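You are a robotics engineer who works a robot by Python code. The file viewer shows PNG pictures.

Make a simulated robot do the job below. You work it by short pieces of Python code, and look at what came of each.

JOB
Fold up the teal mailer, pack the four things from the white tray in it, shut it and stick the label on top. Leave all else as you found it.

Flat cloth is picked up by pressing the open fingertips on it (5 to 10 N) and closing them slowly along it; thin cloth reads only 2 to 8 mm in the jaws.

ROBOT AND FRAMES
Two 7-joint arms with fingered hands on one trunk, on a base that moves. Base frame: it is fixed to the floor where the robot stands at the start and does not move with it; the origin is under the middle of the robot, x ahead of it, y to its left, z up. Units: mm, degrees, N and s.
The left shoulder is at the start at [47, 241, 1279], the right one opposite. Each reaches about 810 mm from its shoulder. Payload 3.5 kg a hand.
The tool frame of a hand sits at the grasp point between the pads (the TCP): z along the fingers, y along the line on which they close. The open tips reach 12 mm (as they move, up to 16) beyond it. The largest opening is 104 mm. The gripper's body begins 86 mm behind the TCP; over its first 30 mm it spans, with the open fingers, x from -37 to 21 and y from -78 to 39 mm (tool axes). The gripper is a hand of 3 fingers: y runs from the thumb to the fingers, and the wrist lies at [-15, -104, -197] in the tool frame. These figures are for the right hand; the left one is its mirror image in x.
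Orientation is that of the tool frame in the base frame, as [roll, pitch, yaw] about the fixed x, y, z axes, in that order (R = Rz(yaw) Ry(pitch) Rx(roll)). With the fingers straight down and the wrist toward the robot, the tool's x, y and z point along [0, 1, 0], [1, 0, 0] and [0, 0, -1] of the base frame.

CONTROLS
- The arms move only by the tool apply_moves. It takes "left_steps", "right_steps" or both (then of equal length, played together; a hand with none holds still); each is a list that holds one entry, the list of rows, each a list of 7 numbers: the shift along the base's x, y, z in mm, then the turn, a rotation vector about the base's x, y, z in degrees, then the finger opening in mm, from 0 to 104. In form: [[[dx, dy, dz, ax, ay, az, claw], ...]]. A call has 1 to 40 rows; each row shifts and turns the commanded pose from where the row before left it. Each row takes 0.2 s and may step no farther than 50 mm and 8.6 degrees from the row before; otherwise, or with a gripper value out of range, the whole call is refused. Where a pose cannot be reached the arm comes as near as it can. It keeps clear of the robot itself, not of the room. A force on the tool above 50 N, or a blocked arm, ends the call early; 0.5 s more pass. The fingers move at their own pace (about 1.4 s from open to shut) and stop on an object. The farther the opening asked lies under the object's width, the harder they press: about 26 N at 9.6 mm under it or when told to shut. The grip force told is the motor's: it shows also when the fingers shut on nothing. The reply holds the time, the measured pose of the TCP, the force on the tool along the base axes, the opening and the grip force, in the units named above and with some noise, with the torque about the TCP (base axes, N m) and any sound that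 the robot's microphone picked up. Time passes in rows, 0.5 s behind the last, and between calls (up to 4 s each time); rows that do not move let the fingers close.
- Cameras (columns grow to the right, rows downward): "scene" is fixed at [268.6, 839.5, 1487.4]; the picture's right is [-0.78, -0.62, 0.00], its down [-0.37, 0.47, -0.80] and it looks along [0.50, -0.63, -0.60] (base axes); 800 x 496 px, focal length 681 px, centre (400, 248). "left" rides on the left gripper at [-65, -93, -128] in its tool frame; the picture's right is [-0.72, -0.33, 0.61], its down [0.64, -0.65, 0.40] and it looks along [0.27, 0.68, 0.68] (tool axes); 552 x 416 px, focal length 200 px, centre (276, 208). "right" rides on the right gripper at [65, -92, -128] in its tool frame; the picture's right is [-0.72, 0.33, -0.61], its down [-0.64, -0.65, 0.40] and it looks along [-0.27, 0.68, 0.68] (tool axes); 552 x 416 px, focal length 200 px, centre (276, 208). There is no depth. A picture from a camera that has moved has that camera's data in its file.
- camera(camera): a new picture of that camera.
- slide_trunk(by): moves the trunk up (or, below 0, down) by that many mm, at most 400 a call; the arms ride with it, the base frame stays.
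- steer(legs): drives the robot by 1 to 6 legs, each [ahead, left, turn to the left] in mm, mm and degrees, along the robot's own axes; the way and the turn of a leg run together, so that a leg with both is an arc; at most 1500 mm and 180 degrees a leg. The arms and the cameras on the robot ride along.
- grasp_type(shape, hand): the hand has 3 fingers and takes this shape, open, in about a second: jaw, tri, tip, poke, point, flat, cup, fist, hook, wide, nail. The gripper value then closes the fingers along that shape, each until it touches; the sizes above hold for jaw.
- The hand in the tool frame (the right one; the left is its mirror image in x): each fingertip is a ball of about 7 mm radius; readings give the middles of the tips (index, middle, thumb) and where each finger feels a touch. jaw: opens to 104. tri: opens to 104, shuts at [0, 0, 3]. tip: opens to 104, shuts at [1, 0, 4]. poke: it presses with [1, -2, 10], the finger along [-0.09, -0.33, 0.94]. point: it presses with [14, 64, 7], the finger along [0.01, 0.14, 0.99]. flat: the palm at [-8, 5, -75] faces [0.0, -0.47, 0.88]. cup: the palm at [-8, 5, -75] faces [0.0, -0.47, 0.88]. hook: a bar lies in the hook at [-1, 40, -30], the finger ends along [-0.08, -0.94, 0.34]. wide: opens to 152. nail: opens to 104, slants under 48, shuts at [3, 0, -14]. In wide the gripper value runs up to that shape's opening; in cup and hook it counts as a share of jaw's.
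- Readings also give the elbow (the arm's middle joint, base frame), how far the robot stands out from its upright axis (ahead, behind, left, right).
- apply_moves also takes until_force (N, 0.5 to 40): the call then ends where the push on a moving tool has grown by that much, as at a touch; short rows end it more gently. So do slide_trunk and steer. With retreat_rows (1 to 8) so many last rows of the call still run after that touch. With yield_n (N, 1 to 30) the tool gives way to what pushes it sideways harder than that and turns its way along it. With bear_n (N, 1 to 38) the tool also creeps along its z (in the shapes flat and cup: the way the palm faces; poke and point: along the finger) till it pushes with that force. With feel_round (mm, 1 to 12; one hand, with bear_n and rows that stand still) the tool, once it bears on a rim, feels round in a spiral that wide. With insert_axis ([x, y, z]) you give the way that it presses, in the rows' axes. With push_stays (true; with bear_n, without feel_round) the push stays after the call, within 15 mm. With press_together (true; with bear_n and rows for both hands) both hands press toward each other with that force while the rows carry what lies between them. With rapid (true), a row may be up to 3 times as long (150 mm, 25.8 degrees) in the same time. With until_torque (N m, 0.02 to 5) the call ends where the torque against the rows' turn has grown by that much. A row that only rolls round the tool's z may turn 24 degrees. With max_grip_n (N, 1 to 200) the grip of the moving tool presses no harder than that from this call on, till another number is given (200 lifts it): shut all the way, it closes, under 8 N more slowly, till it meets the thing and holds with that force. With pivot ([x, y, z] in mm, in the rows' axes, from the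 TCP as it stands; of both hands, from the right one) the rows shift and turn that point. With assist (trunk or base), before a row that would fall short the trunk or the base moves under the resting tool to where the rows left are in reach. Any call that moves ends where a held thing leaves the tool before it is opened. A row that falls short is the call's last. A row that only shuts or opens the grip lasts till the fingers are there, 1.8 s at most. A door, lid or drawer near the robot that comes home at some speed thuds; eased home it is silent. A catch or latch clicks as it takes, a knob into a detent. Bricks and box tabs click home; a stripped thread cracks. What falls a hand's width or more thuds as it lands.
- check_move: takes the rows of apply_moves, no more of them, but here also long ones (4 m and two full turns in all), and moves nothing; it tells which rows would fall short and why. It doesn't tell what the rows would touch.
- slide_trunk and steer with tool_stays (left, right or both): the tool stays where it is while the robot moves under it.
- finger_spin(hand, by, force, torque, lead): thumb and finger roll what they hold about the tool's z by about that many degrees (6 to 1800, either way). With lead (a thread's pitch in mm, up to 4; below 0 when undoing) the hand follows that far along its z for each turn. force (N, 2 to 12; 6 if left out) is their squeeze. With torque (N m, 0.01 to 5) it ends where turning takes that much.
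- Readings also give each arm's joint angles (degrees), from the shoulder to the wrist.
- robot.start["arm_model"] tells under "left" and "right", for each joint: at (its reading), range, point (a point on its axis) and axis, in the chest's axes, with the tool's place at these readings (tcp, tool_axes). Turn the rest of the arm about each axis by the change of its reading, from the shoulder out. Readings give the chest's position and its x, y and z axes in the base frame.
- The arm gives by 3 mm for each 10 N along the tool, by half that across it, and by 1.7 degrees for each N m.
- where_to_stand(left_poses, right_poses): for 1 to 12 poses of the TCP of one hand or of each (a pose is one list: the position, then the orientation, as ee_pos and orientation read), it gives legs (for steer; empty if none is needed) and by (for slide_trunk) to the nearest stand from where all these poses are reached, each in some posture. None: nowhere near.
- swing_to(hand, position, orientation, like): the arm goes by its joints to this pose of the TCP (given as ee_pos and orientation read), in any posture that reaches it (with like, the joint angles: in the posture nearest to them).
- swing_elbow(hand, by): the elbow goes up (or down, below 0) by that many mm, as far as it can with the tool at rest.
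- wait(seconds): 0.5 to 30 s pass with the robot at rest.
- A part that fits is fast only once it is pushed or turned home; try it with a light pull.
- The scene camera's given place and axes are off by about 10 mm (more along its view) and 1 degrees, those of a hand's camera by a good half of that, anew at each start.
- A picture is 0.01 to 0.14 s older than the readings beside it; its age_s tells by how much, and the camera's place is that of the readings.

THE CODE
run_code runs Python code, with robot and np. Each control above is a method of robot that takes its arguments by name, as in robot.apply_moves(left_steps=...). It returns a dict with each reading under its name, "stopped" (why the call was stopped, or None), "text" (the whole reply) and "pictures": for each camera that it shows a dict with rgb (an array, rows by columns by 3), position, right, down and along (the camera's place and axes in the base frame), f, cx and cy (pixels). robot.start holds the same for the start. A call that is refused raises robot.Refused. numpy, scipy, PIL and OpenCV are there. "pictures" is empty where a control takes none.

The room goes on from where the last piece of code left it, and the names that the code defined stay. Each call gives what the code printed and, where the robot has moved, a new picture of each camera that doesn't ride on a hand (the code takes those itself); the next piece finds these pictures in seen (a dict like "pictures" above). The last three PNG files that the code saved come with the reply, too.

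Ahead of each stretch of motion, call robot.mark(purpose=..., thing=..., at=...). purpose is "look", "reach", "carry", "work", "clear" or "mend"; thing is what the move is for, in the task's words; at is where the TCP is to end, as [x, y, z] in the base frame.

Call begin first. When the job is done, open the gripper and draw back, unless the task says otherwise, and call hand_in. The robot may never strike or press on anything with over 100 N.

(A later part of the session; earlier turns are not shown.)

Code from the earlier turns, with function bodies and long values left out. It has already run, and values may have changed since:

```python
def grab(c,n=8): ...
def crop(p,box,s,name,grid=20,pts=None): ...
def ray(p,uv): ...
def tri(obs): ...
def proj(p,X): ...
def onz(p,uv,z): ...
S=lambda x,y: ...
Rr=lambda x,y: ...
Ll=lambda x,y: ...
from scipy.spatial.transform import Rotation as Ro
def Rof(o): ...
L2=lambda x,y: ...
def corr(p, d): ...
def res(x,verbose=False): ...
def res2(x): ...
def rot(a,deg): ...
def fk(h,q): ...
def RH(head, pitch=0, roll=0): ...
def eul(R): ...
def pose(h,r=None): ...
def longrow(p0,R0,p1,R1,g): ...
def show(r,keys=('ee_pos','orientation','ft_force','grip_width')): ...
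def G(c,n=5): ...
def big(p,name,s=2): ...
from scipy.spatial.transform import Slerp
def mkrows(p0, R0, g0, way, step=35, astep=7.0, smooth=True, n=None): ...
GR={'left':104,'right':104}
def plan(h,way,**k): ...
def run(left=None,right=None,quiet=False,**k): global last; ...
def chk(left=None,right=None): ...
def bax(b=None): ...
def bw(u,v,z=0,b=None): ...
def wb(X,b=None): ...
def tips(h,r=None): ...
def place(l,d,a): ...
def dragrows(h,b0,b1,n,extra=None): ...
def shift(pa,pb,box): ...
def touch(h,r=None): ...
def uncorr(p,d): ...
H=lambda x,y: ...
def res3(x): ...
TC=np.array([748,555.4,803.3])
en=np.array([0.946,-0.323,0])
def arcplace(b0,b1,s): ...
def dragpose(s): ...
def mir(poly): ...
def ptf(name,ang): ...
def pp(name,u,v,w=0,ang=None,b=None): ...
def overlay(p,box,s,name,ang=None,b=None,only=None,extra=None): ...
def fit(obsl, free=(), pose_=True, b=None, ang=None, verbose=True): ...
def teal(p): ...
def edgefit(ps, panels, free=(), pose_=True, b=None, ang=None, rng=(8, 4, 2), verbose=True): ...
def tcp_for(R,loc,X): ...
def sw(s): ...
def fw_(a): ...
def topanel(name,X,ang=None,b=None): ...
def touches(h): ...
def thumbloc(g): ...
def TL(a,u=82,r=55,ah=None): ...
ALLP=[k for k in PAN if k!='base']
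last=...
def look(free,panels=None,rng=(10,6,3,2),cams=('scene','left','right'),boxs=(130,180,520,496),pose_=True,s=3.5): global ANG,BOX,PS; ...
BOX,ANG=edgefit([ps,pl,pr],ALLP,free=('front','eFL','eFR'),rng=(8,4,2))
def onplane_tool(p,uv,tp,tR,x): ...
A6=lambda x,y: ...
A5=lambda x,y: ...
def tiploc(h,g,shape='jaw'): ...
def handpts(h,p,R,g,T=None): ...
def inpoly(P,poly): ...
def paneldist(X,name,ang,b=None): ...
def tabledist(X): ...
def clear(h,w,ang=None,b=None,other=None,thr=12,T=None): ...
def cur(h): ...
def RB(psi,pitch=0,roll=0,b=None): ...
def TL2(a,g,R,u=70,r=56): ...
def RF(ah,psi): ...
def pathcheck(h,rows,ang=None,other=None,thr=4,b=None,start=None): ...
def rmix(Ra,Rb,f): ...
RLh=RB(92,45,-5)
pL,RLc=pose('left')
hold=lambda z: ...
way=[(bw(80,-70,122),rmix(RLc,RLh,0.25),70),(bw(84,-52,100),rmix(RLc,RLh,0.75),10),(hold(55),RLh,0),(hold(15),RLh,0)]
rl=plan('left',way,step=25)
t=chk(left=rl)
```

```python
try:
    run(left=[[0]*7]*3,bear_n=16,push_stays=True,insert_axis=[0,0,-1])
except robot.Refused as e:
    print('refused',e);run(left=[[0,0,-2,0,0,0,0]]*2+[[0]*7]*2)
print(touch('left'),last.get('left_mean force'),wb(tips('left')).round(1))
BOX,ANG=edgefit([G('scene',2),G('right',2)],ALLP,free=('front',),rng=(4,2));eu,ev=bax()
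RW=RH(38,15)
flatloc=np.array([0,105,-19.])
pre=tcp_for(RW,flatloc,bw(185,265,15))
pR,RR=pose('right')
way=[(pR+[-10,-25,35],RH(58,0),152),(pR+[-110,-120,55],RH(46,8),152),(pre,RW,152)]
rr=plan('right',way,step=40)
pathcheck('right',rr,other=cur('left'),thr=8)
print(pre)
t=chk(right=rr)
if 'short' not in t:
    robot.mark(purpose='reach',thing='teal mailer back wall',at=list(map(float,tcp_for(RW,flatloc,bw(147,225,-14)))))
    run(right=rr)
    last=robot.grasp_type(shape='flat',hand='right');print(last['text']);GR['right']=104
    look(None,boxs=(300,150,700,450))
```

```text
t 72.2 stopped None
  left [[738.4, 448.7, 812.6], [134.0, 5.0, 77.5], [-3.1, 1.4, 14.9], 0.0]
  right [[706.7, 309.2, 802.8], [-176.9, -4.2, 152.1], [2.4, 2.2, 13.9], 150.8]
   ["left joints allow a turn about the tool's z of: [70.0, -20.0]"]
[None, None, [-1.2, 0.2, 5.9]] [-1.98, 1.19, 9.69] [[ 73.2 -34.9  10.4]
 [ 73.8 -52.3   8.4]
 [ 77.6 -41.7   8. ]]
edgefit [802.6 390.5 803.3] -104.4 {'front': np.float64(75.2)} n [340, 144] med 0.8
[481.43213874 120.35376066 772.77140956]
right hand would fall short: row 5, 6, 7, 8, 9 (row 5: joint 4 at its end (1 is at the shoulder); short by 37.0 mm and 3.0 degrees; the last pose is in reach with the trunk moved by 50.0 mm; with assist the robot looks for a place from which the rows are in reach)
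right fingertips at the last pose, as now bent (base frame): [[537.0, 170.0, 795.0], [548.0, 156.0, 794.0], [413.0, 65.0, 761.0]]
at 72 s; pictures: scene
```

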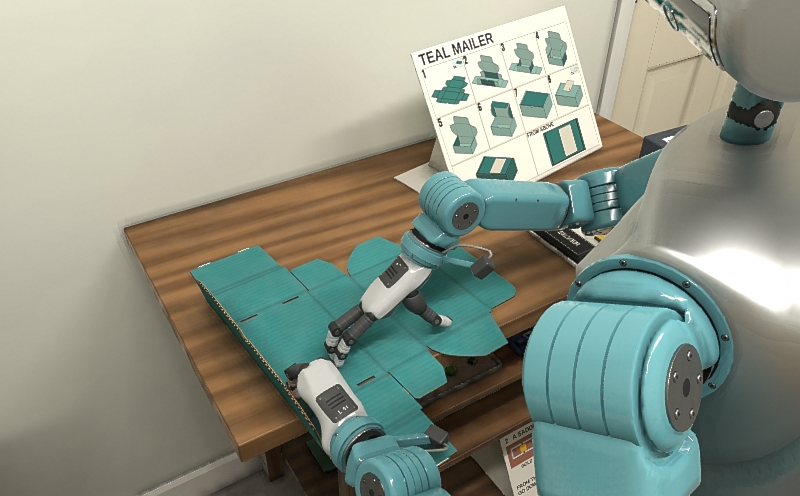

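```python
RW=RH(58,15)
pre=tcp_for(RW,flatloc,bw(160,290,15))
pR,RR=pose('right')
way=[(pR+[-8,-30,30],RH(62,0),152),(np.array([640,170,845]),RH(64,8),152),(np.array([560,100,830]),RH(60,12),152),(pre,RW,152)]
rr=plan('right',way,step=40)
pathcheck('right',rr,other=cur('left'),thr=8)
print(pre,pre+RW@[-15,-104,-197])
t=chk(right=rr)
if 'short' not in t:
    robot.mark(purpose='reach',thing='teal mailer back wall',at=list(map(float,tcp_for(RW,flatloc,bw(147,225,-14)))))
    run(right=rr)
    last=robot.grasp_type(shape='flat',hand='right');print(last['text']);GR['right']=104
    look(None,boxs=(300,150,700,450))
```

```text
[524.33852966  67.49674574 772.77140956] [456.80634997 -68.88353195 936.14161665]
right hand would fall short: row 6, 7 (row 6: joint 4 at its end (1 is at the shoulder); short by 11.0 mm and 1.0 degrees; another posture of the arm reaches the last pose; with assist the robot looks for a place from which the rows are in reach)
right fingertips at the last pose, as now bent (base frame): [[559.0, 133.0, 795.0], [573.0, 124.0, 793.0], [478.0, -8.0, 760.0]]
at 72 s; pictures: scene
```

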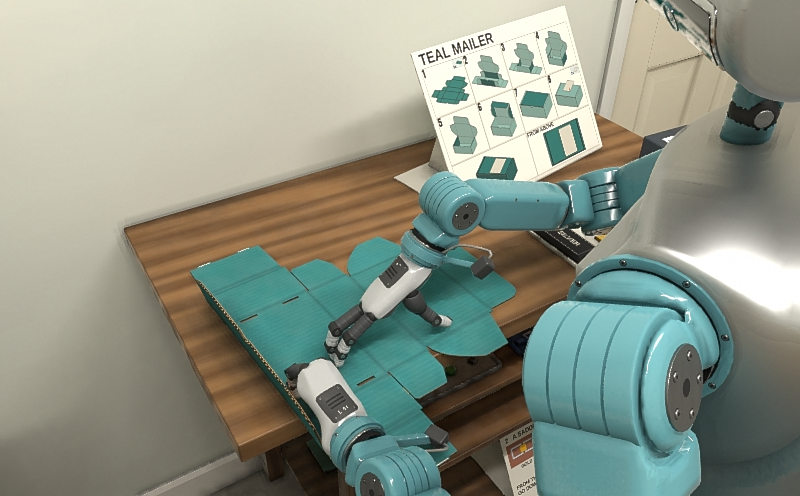

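```python
RW=RH(57,26)
pre=tcp_for(RW,flatloc,bw(162,285,8))
way=[(pR+[-8,-30,30],RH(62,3),152),(np.array([640,175,852]),RH(64,17),152),(np.array([555,105,815]),RH(60,26),152),(pre,RW,152)]
rr=plan('right',way,step=40)
pathcheck('right',rr,other=cur('left'),thr=8)
print(pre,pre+RW@[-15,-104,-197])
t=chk(right=rr)
if 'short' not in t:
    robot.mark(purpose='reach',thing='teal mailer back wall',at=list(map(float,tcp_for(RW,flatloc,bw(147,225,-14)))))
    run(right=rr)
    last=robot.grasp_type(shape='flat',hand='right');print(last['text']);GR['right']=104
    look(None,boxs=(300,150,700,450))
```

```text
[527.92103247  82.51473835 748.19394271] [442.55663994 -76.47607575 879.66577056]
every row is in reach
right fingertips at the last pose, as now bent (base frame): [[560.0, 142.0, 785.0], [574.0, 133.0, 783.0], [481.0, 10.0, 720.0]]
t 75.0 stopped None
  left [[738.3, 449.0, 811.2], [133.9, 5.1, 77.5], [-2.2, 1.5, 15.3], 0.0]
  right [[524.6, 78.9, 738.0], [156.8, -0.7, 147.6], [0.4, 0.1, 0.0], 150.4]
   ["right joints allow a turn about the tool's z of: [80.0, -10.0]"]
time_s: 75.9
left_ee_pos: [738.3, 449.0, 811.2]
left_orientation: [133.9, 5.1, 77.5]
left_ft_force: [-2.8, 1.4, 16.2]
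left_still pressing with: 16
left_ft_torque: [0.02, -0.05, 0.02]
left_grip_width: 0.0
left_grip_force: 5.1
left_shape: jaw
left_fingertips: [[-7.1, 3.2, 4.1], [11.8, 3.6, 3.6], [2.0, -0.6, 0.7]]
left_touch: [-, -, [-1.6, 0.2, 4.2]]
left_joint angles: [-14.4, 17.9, -9.9, 123.4, -9.0, -13.2, 26.0]
left_elbow: [269.3, 595.6, 873.2]
right_ee_pos: [524.4, 79.5, 738.5]
right_orientation: [156.8, -0.6, 146.9]
right_ft_force: [-0.4, -0.3, -0.2]
right_ft_torque: [0.03, -0.01, -0.01]
right_grip_width: 95.9
right_grip_force: 0.0
right_shape: flat
right_fingertips: [[11.7, 96.0, -24.7], [-11.3, 102.7, -17.3], [55.7, 47.5, -45.4]]
right_joint angles: [-29.2, 71.2, -25.7, 129.7, 8.4, 1.9, 19.0]
right_elbow: [310.2, -254.0, 1045.1]
trunk travel left (down, up): [-244.0, 510.0]
robot x, y, heading: [273.7, 269.4, -0.1]
stands out: [483.0, 240.0, 390.0, 597.0]
chest position: [338.9, 266.1, 1149.2]
chest axes: [[0.9846, 0.0, -0.1751], [0.0, 1.0, 0.0002], [0.1751, -0.0002, 0.9846]]
at 76 s; pictures: scene, a.png, l.png, r.png
```

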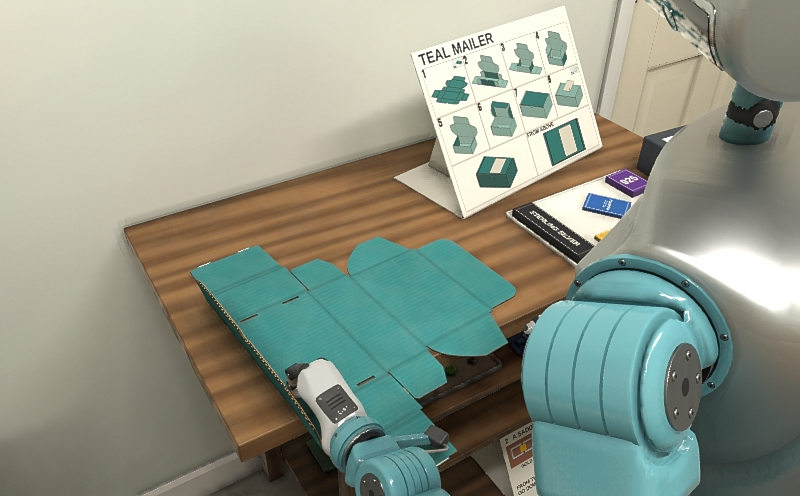

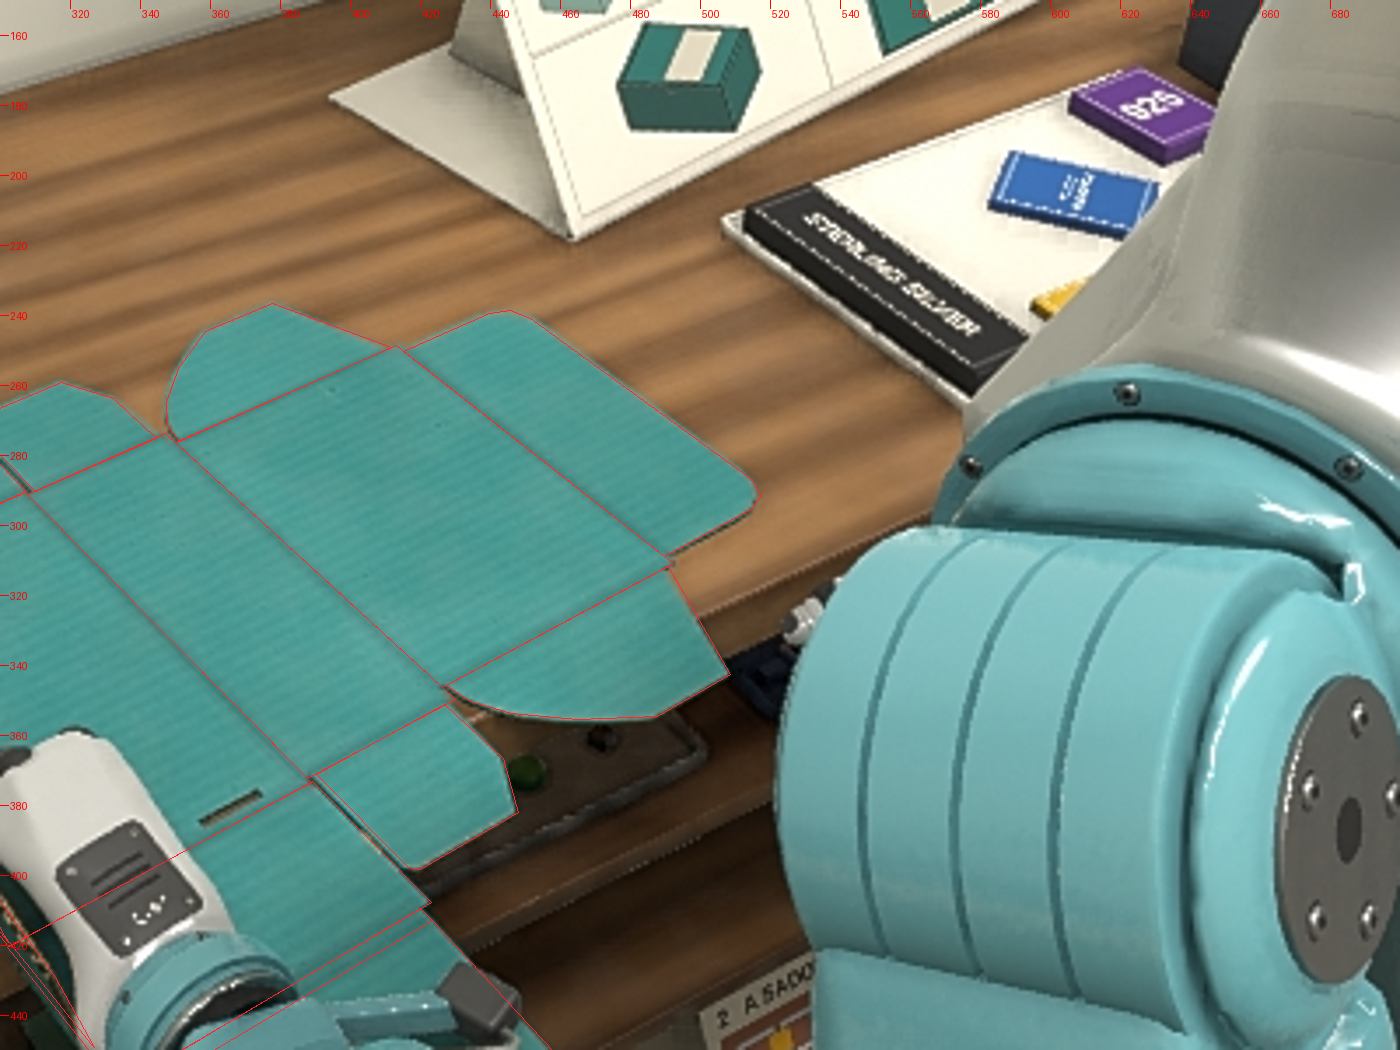

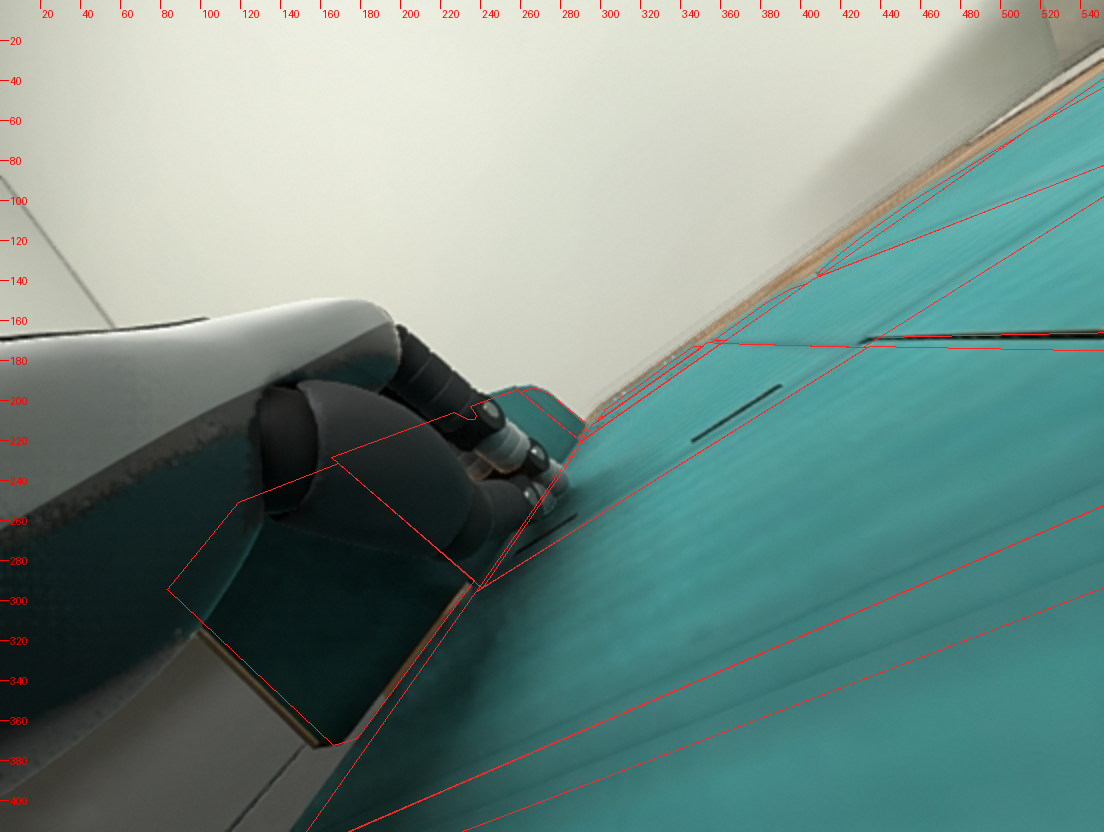

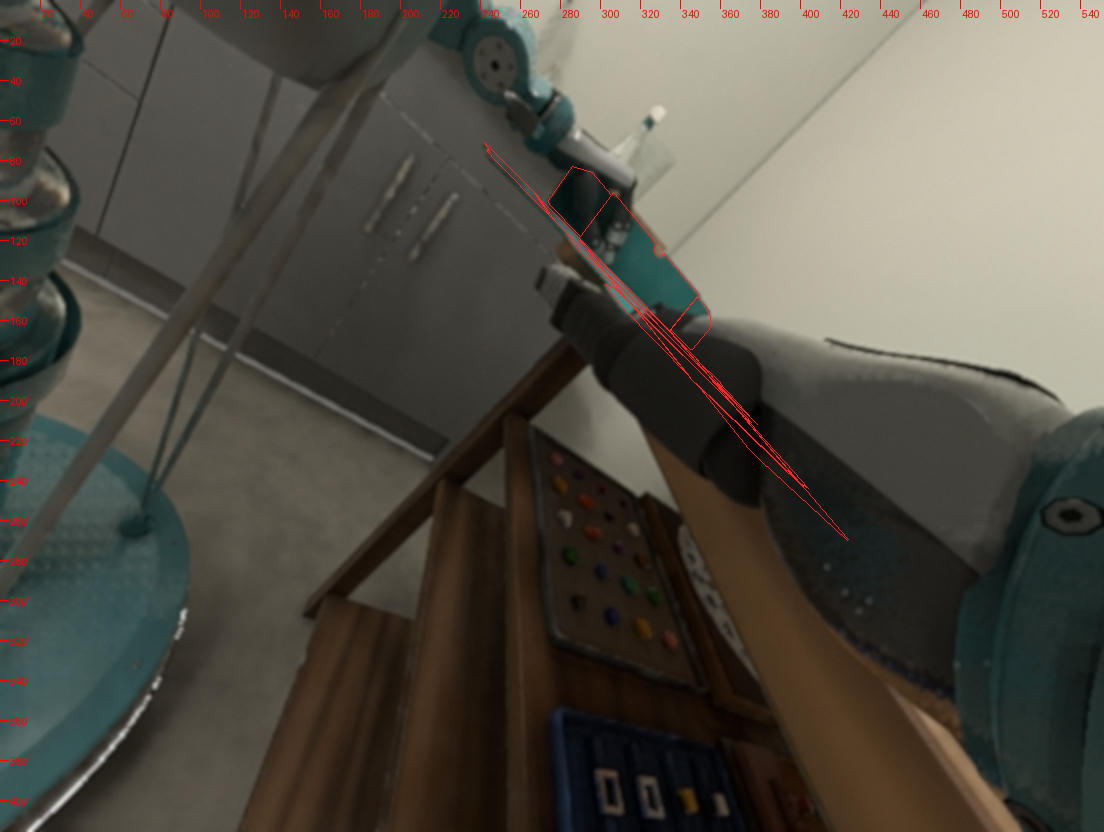

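```python
FT=np.array([[11.7,96,-24.7],[-11.3,102.7,-17.3],[55.7,47.5,-45.4]])
BOX,ANG=edgefit([PS['scene']],ALLP,free=('front',),rng=(4,2));eu,ev=bax()
print(wb(tips('right')).round(0),clear('right',cur('right'),T=FT,thr=25))
def FR(X,pit,hd=57): R=RH(hd,pit);return (tcp_for(R,FT[1],X),R,104)
def BK(a,pit,u=62,r=58): return FR(pp('back',u,67+r,-9.5,ang={'back':a}),pit)
spec=[(FR(bw(146,258,-20),24),{}),(FR(bw(135,222,-20),24),{}),(FR(bw(133,220,5),24),{'back':4,'lid':2,'wR':10}),(FR(bw(122,208,32),24),{'back':13,'lid':6,'wR':10}),
 (FR(bw(85,170,34),23),{'back':21,'lid':7}),(BK(42,21),{'back':42}),(BK(60,20),{'back':60}),(BK(80,18),{'back':80}),(BK(100,15),{'back':100}),(BK(120,12),{'back':120}),(BK(143,10),{'back':138})]
for w,a in spec: print(a,clear('right',w,{**ANG,**a},T=FT,other=cur('left'),thr=10))
way=[s[0] for s in spec]
r1=plan('right',way[:4],step=18);r2=mkrows(*way[3],way[4:-1],step=20)
print(len(r1),len(r2));t=chk(right=r1+r2+mkrows(*way[-2],way[-1:]))
```

```text
edgefit [805.  390.3 803.3] -104.66 {'front': np.float64(75.5)} n [365] med 0.65
[[178. 294.  -4.]
 [154. 292.  -9.]
 [237. 330.  -4.]] table/middle:18
{} 
{} wR/index:-3+middle:-3+middleP:7 table/middle:4
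{'back': 4, 'lid': 2, 'wR': 10} wR/index:-4+indexP:9+middle:-4+middleP:7 table/middle:5
{'back': 13, 'lid': 6, 'wR': 10} wR/index:-4+indexP:1+middle:-2+middleP:-1
{'back': 21, 'lid': 7} lid/index:6+middle:-1+middleP:-1 wR/index:-8+indexP:-9+middle:-1+middleP:-1
{'back': 42} back/index:-3+middle:0 lid/index:-2+indexP:-2+middle:3+middleP:8 wR/index:-1+indexP:-2
{'back': 60} back/index:-1+middle:-0 lid/index:2+middle:6 wR/index:5
{'back': 80} back/index:0+middle:-0 lid/index:5+middle:9 wR/index:9
{'back': 100} back/index:2+middle:0 lid/index:6+middle:10
{'back': 120} back/index:3+middle:0 lid/index:7+middle:10
{'back': 138} back/index:-0+middle:-5 lid/index:5+middle:8
8 10
every row is in reach
right fingertips at the last pose, as now bent (base frame): [[716.0, 387.0, 849.0], [739.0, 382.0, 843.0], [653.0, 367.0, 862.0]]
at 76 s; pictures: scene
```

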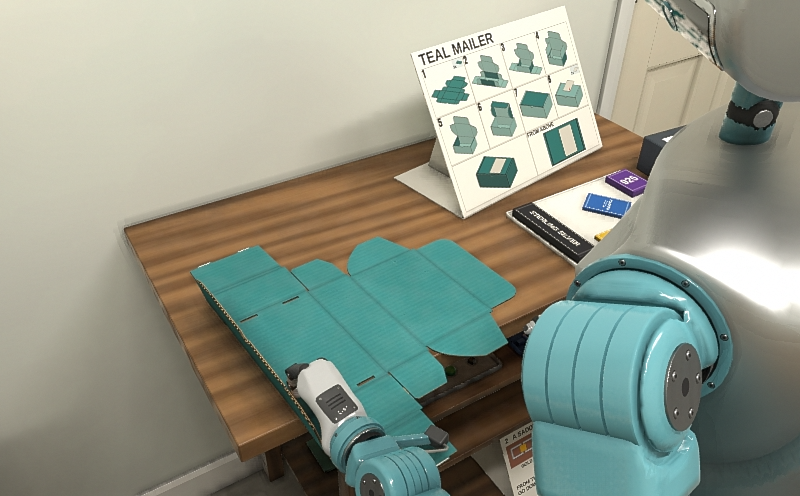

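```python
way[0]=FR(bw(148,260,-27),24);way[1]=FR(bw(137,222,-25),24);way[2]=FR(bw(135,220,3),24)
robot.mark(purpose='work',thing='teal mailer back wall',at=list(map(float,way[-1][0])))
run(right=plan('right',way[:4],step=18));print(touch('right'))
ANG.update(back=13,lid=5,wR=8)
look(('back','lid','wR','front'),cams=('scene','left'),boxs=(170,130,570,480),rng=(14,8,4,2))
```

```text
t 78.0 stopped None
  left [[738.4, 448.9, 811.4], [133.9, 5.1, 77.3], [-0.9, 1.4, 15.6], 0.0]
  right [[578.4, 152.8, 777.7], [156.2, -0.2, 147.5], [-0.6, -0.4, -1.3], 95.9]
   ["right joints allow a turn about the tool's z of: [50.0, -20.0]"]
[None, [-11.1, 99.5, -36.9], None]
edgefit [803.5 391.3 803.3] -104.53 {'back': np.float64(17.8), 'lid': np.float64(2.5), 'wR': np.float64(3.6), 'front': np.float64(75.0)} n [352, 166] med 0.7
at 78 s; pictures: scene, a.png, l.png, r.png
```

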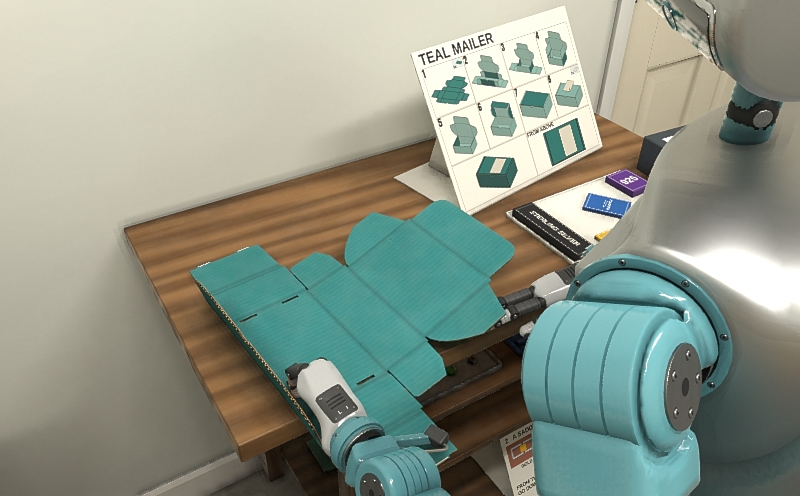

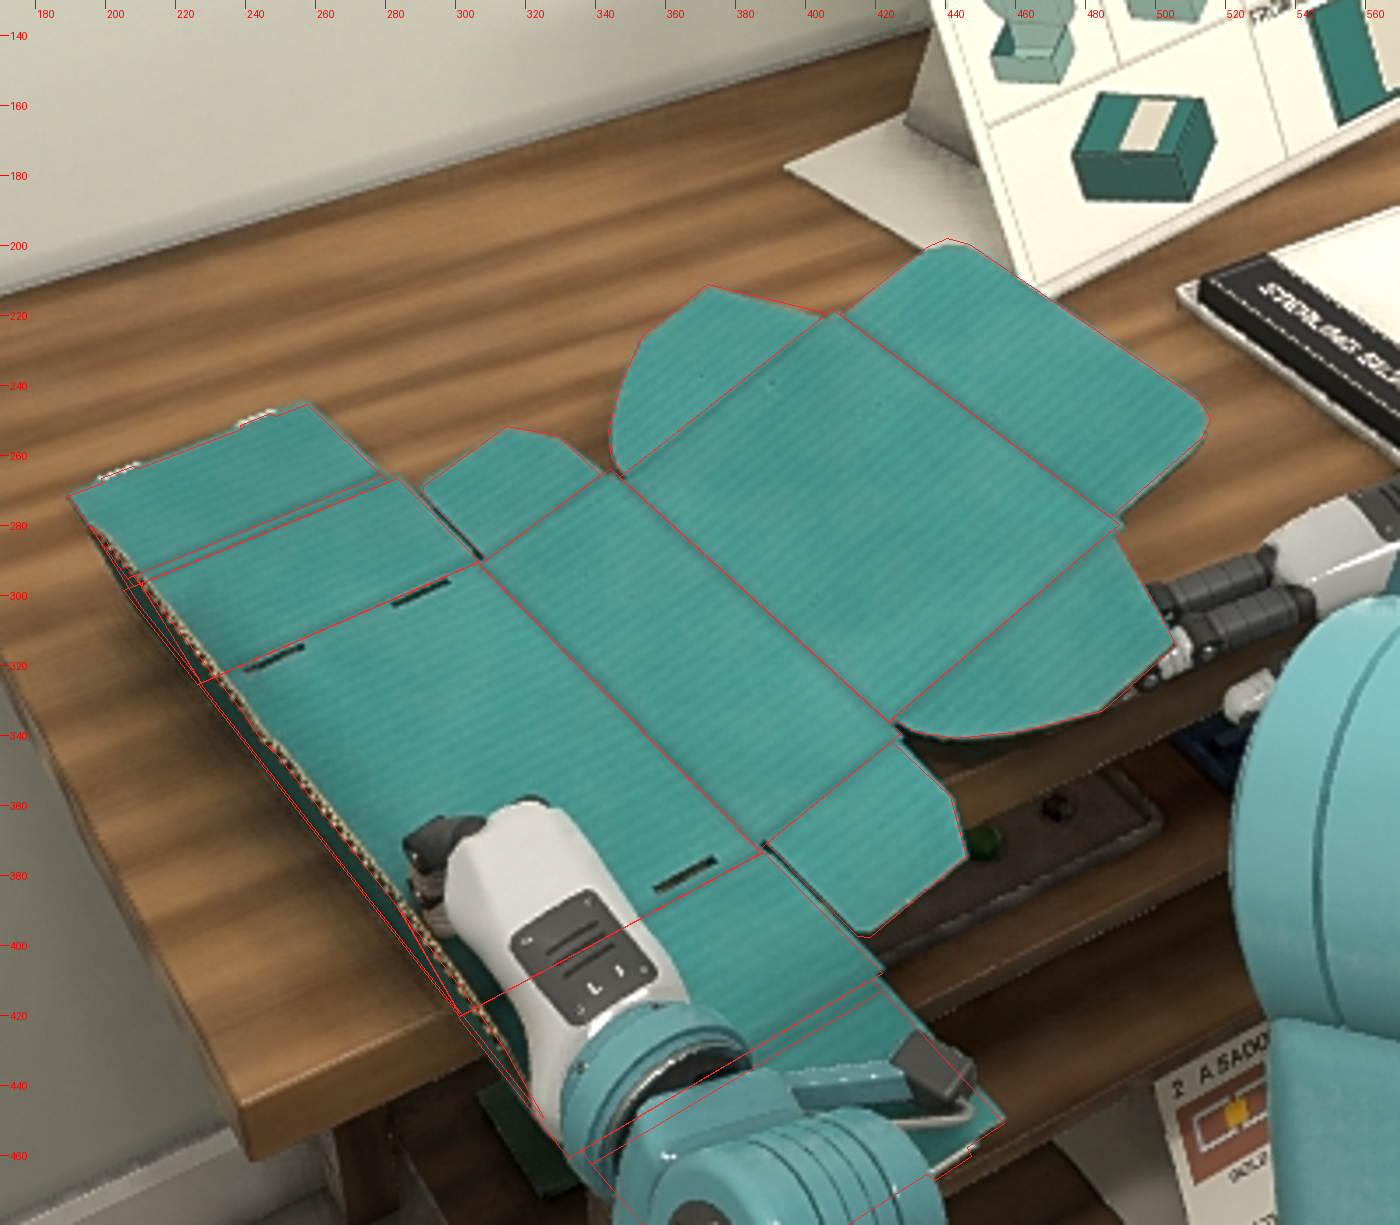

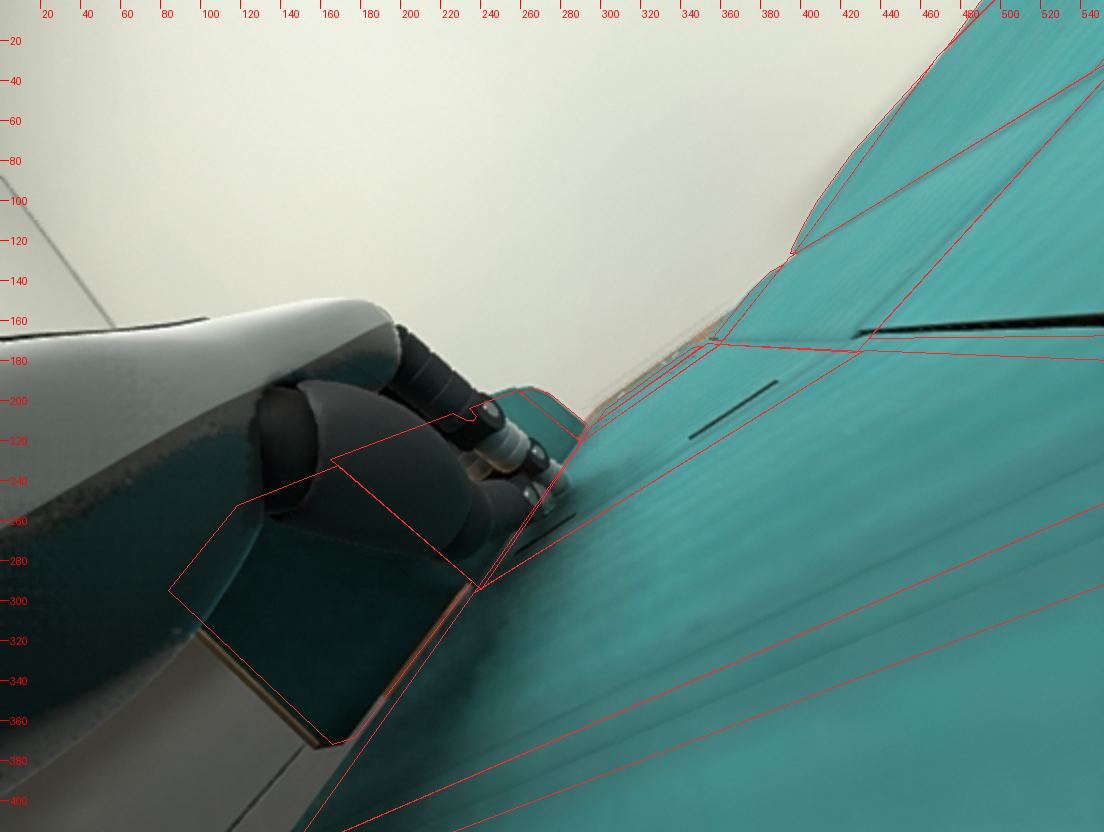

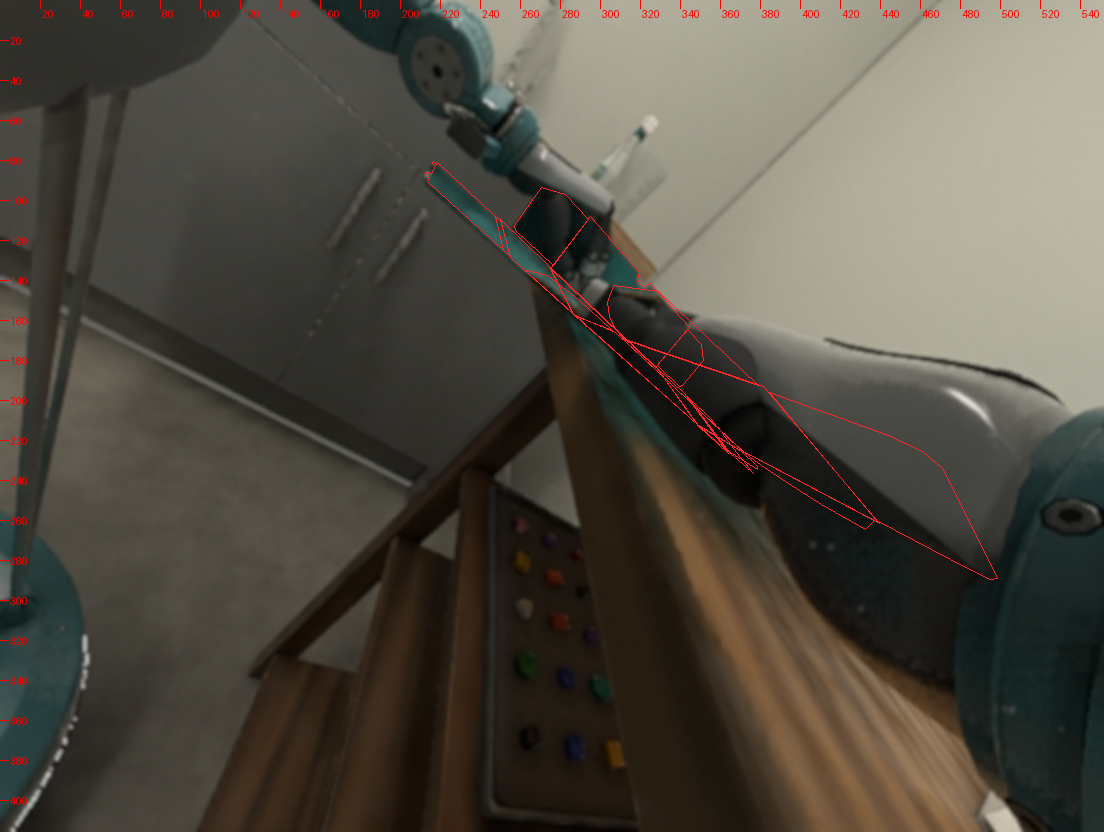

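```python
eu,ev=bax()
way=[FR(bw(85,170,34),23),BK(42,21),BK(60,20),BK(80,18),BK(100,15),BK(120,12)]
run(right=plan('right',way,step=16)+[[0]*6+[104]]*2);print(touch('right'),last['right_mean force'])
ANG.update(back=118,lid=0,wR=0)
look(('back','lid','front'),cams=('scene','left','right'),boxs=(130,110,530,480),rng=(14,8,4,2))
```

```text
t 81.3 stopped None
  left [[739.9, 453.9, 824.7], [133.6, 5.0, 77.6], [0.3, 11.7, 17.8], 0.0]
  right [[669.6, 286.3, 816.9], [168.3, 0.1, 146.7], [-1.0, -3.8, -4.8], 0.0]
   ["right joints allow a turn about the tool's z of: [80.0, -220.0]"]
[[13.5, 88.3, -40.3], None, None] [-1.05, -5.15, -4.1]
edgefit [788.  384.8 803.3] -100.91 {'back': np.float64(102.4), 'lid': np.float64(23.6), 'front': np.float64(71.5)} n [91, 38, 27] med 0.9
at 81 s; pictures: scene, a.png, l.png, r.png
```

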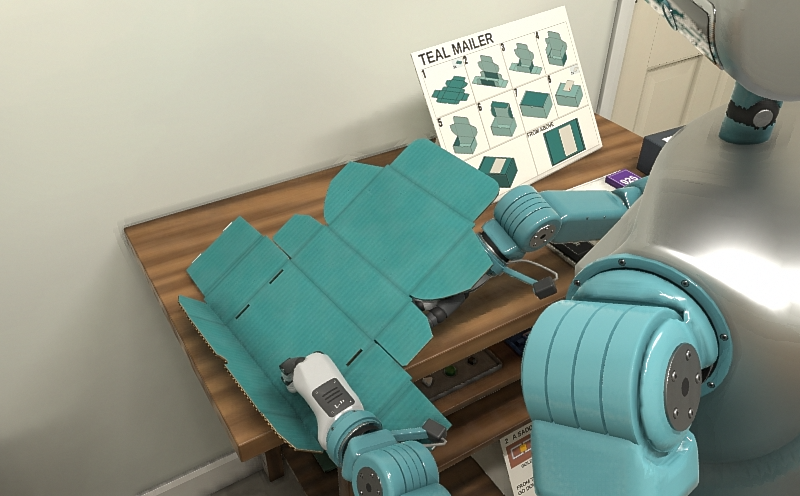

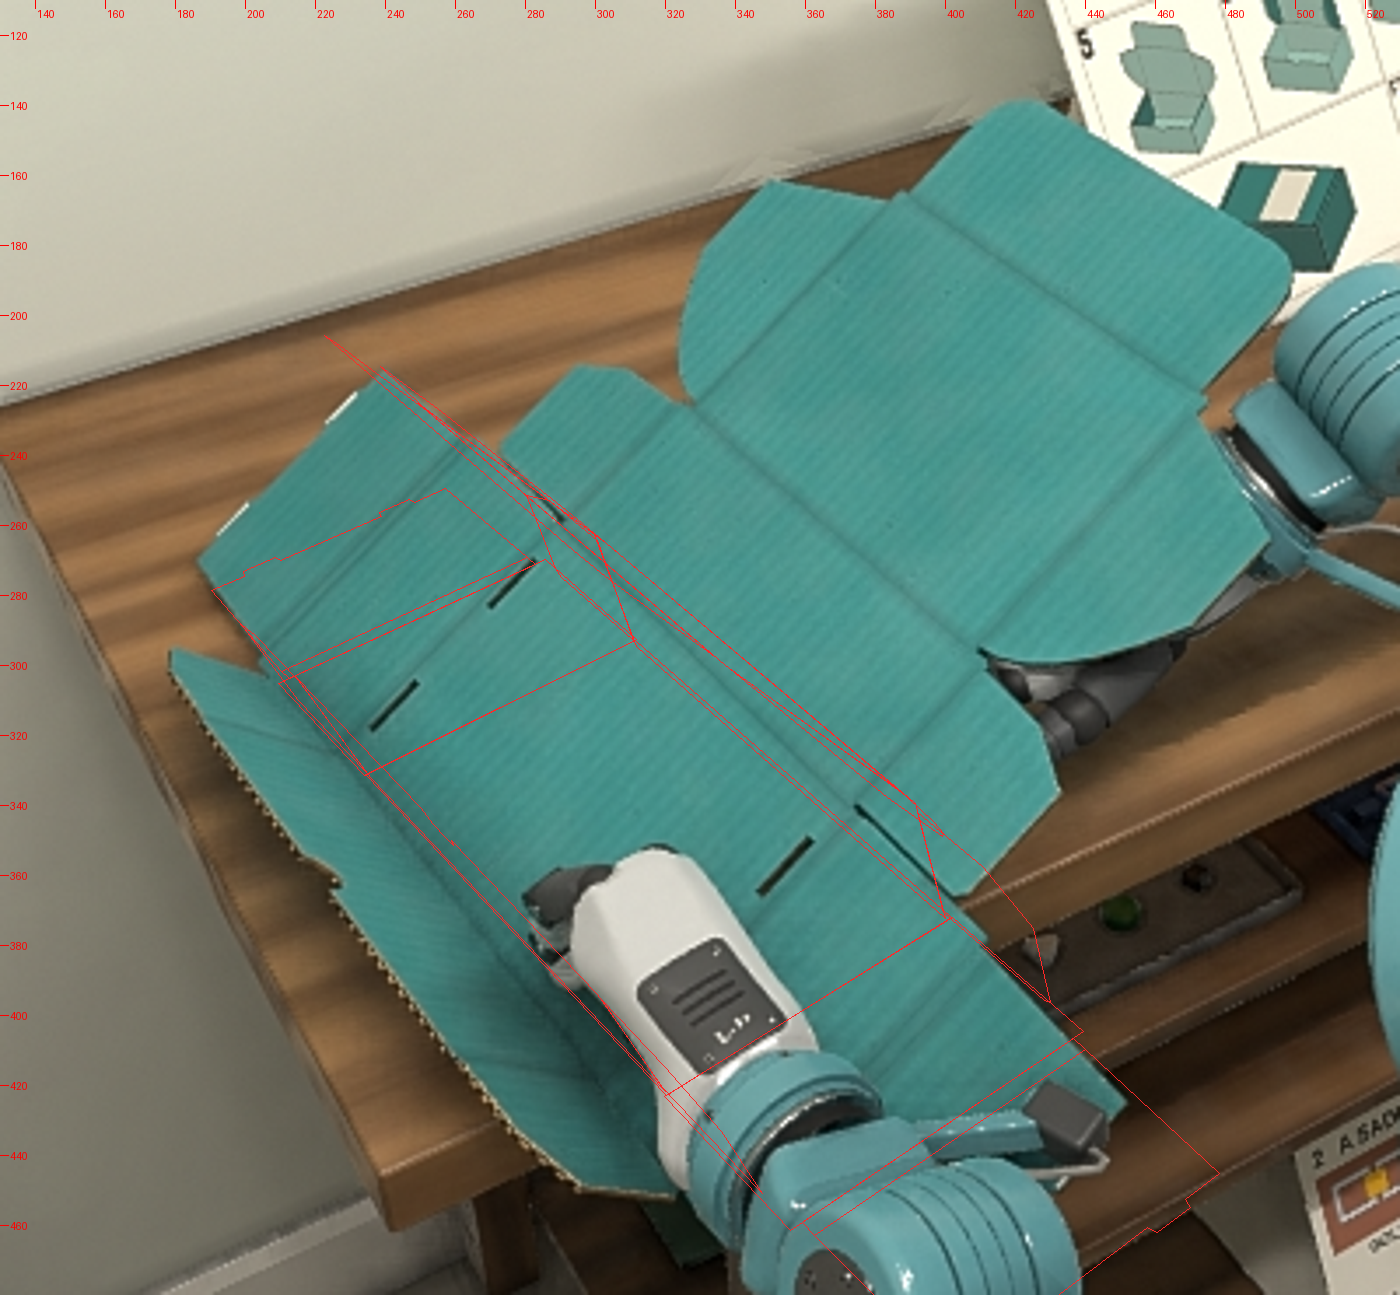

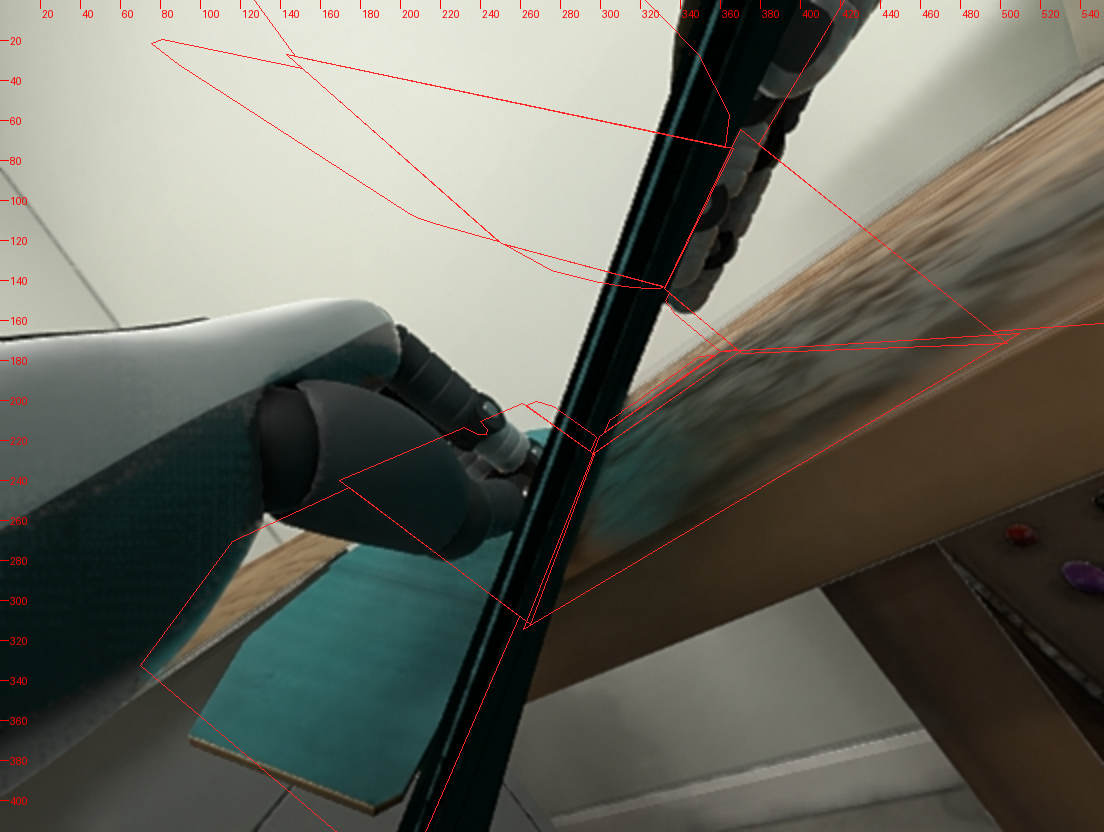

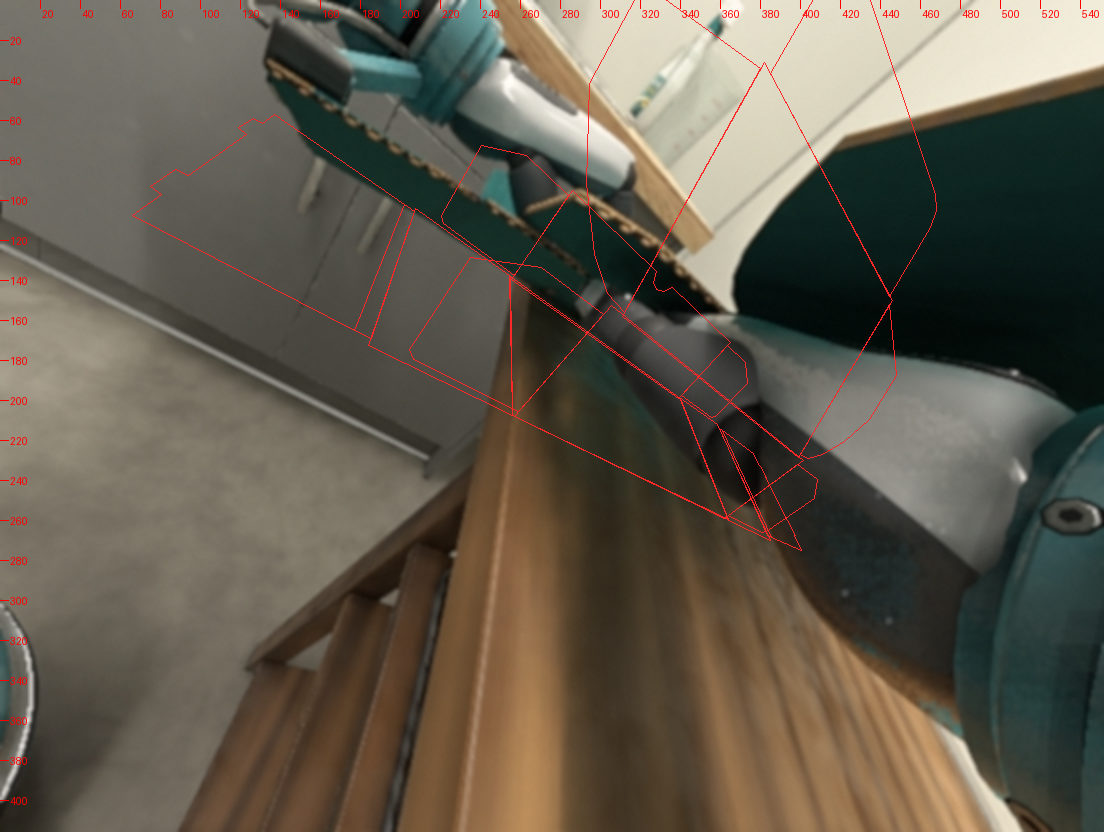

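```python
BOX={'c':np.array([803.5,391.3,803.3]),'a':-104.53};ANG.update(front=75,back=10,lid=0,wR=0);eu,ev=bax()
way=[FR(bw(62,75,44),16),FR(bw(62,122,22),20)]
robot.mark(purpose='mend',thing='teal mailer back wall',at=list(map(float,way[-1][0])))
run(right=plan('right',way,step=16)+[[0]*6+[104]]*2);print(touch('right'),last['right_mean force'],touch('left'),wb(tips('left')).round(0))
look(None,boxs=(130,110,530,480))
```

```text
t 83.5 stopped None
  left [[738.1, 448.5, 815.2], [134.0, 5.2, 77.3], [-3.0, -0.5, 13.4], 0.0]
  right [[653.1, 218.6, 774.1], [159.9, 0.1, 147.1], [-0.7, -0.9, -2.0], 96.0]
   ["right joints allow a turn about the tool's z of: [80.0, -280.0]"]
[[11.8, 71.4, -59.8], None, None] [0.24, -0.46, -1.4] None [[ 71. -33.  13.]
 [ 72. -51.  12.]
 [ 77. -41.  13.]]
at 83 s; pictures: scene, a.png, l.png, r.png
```

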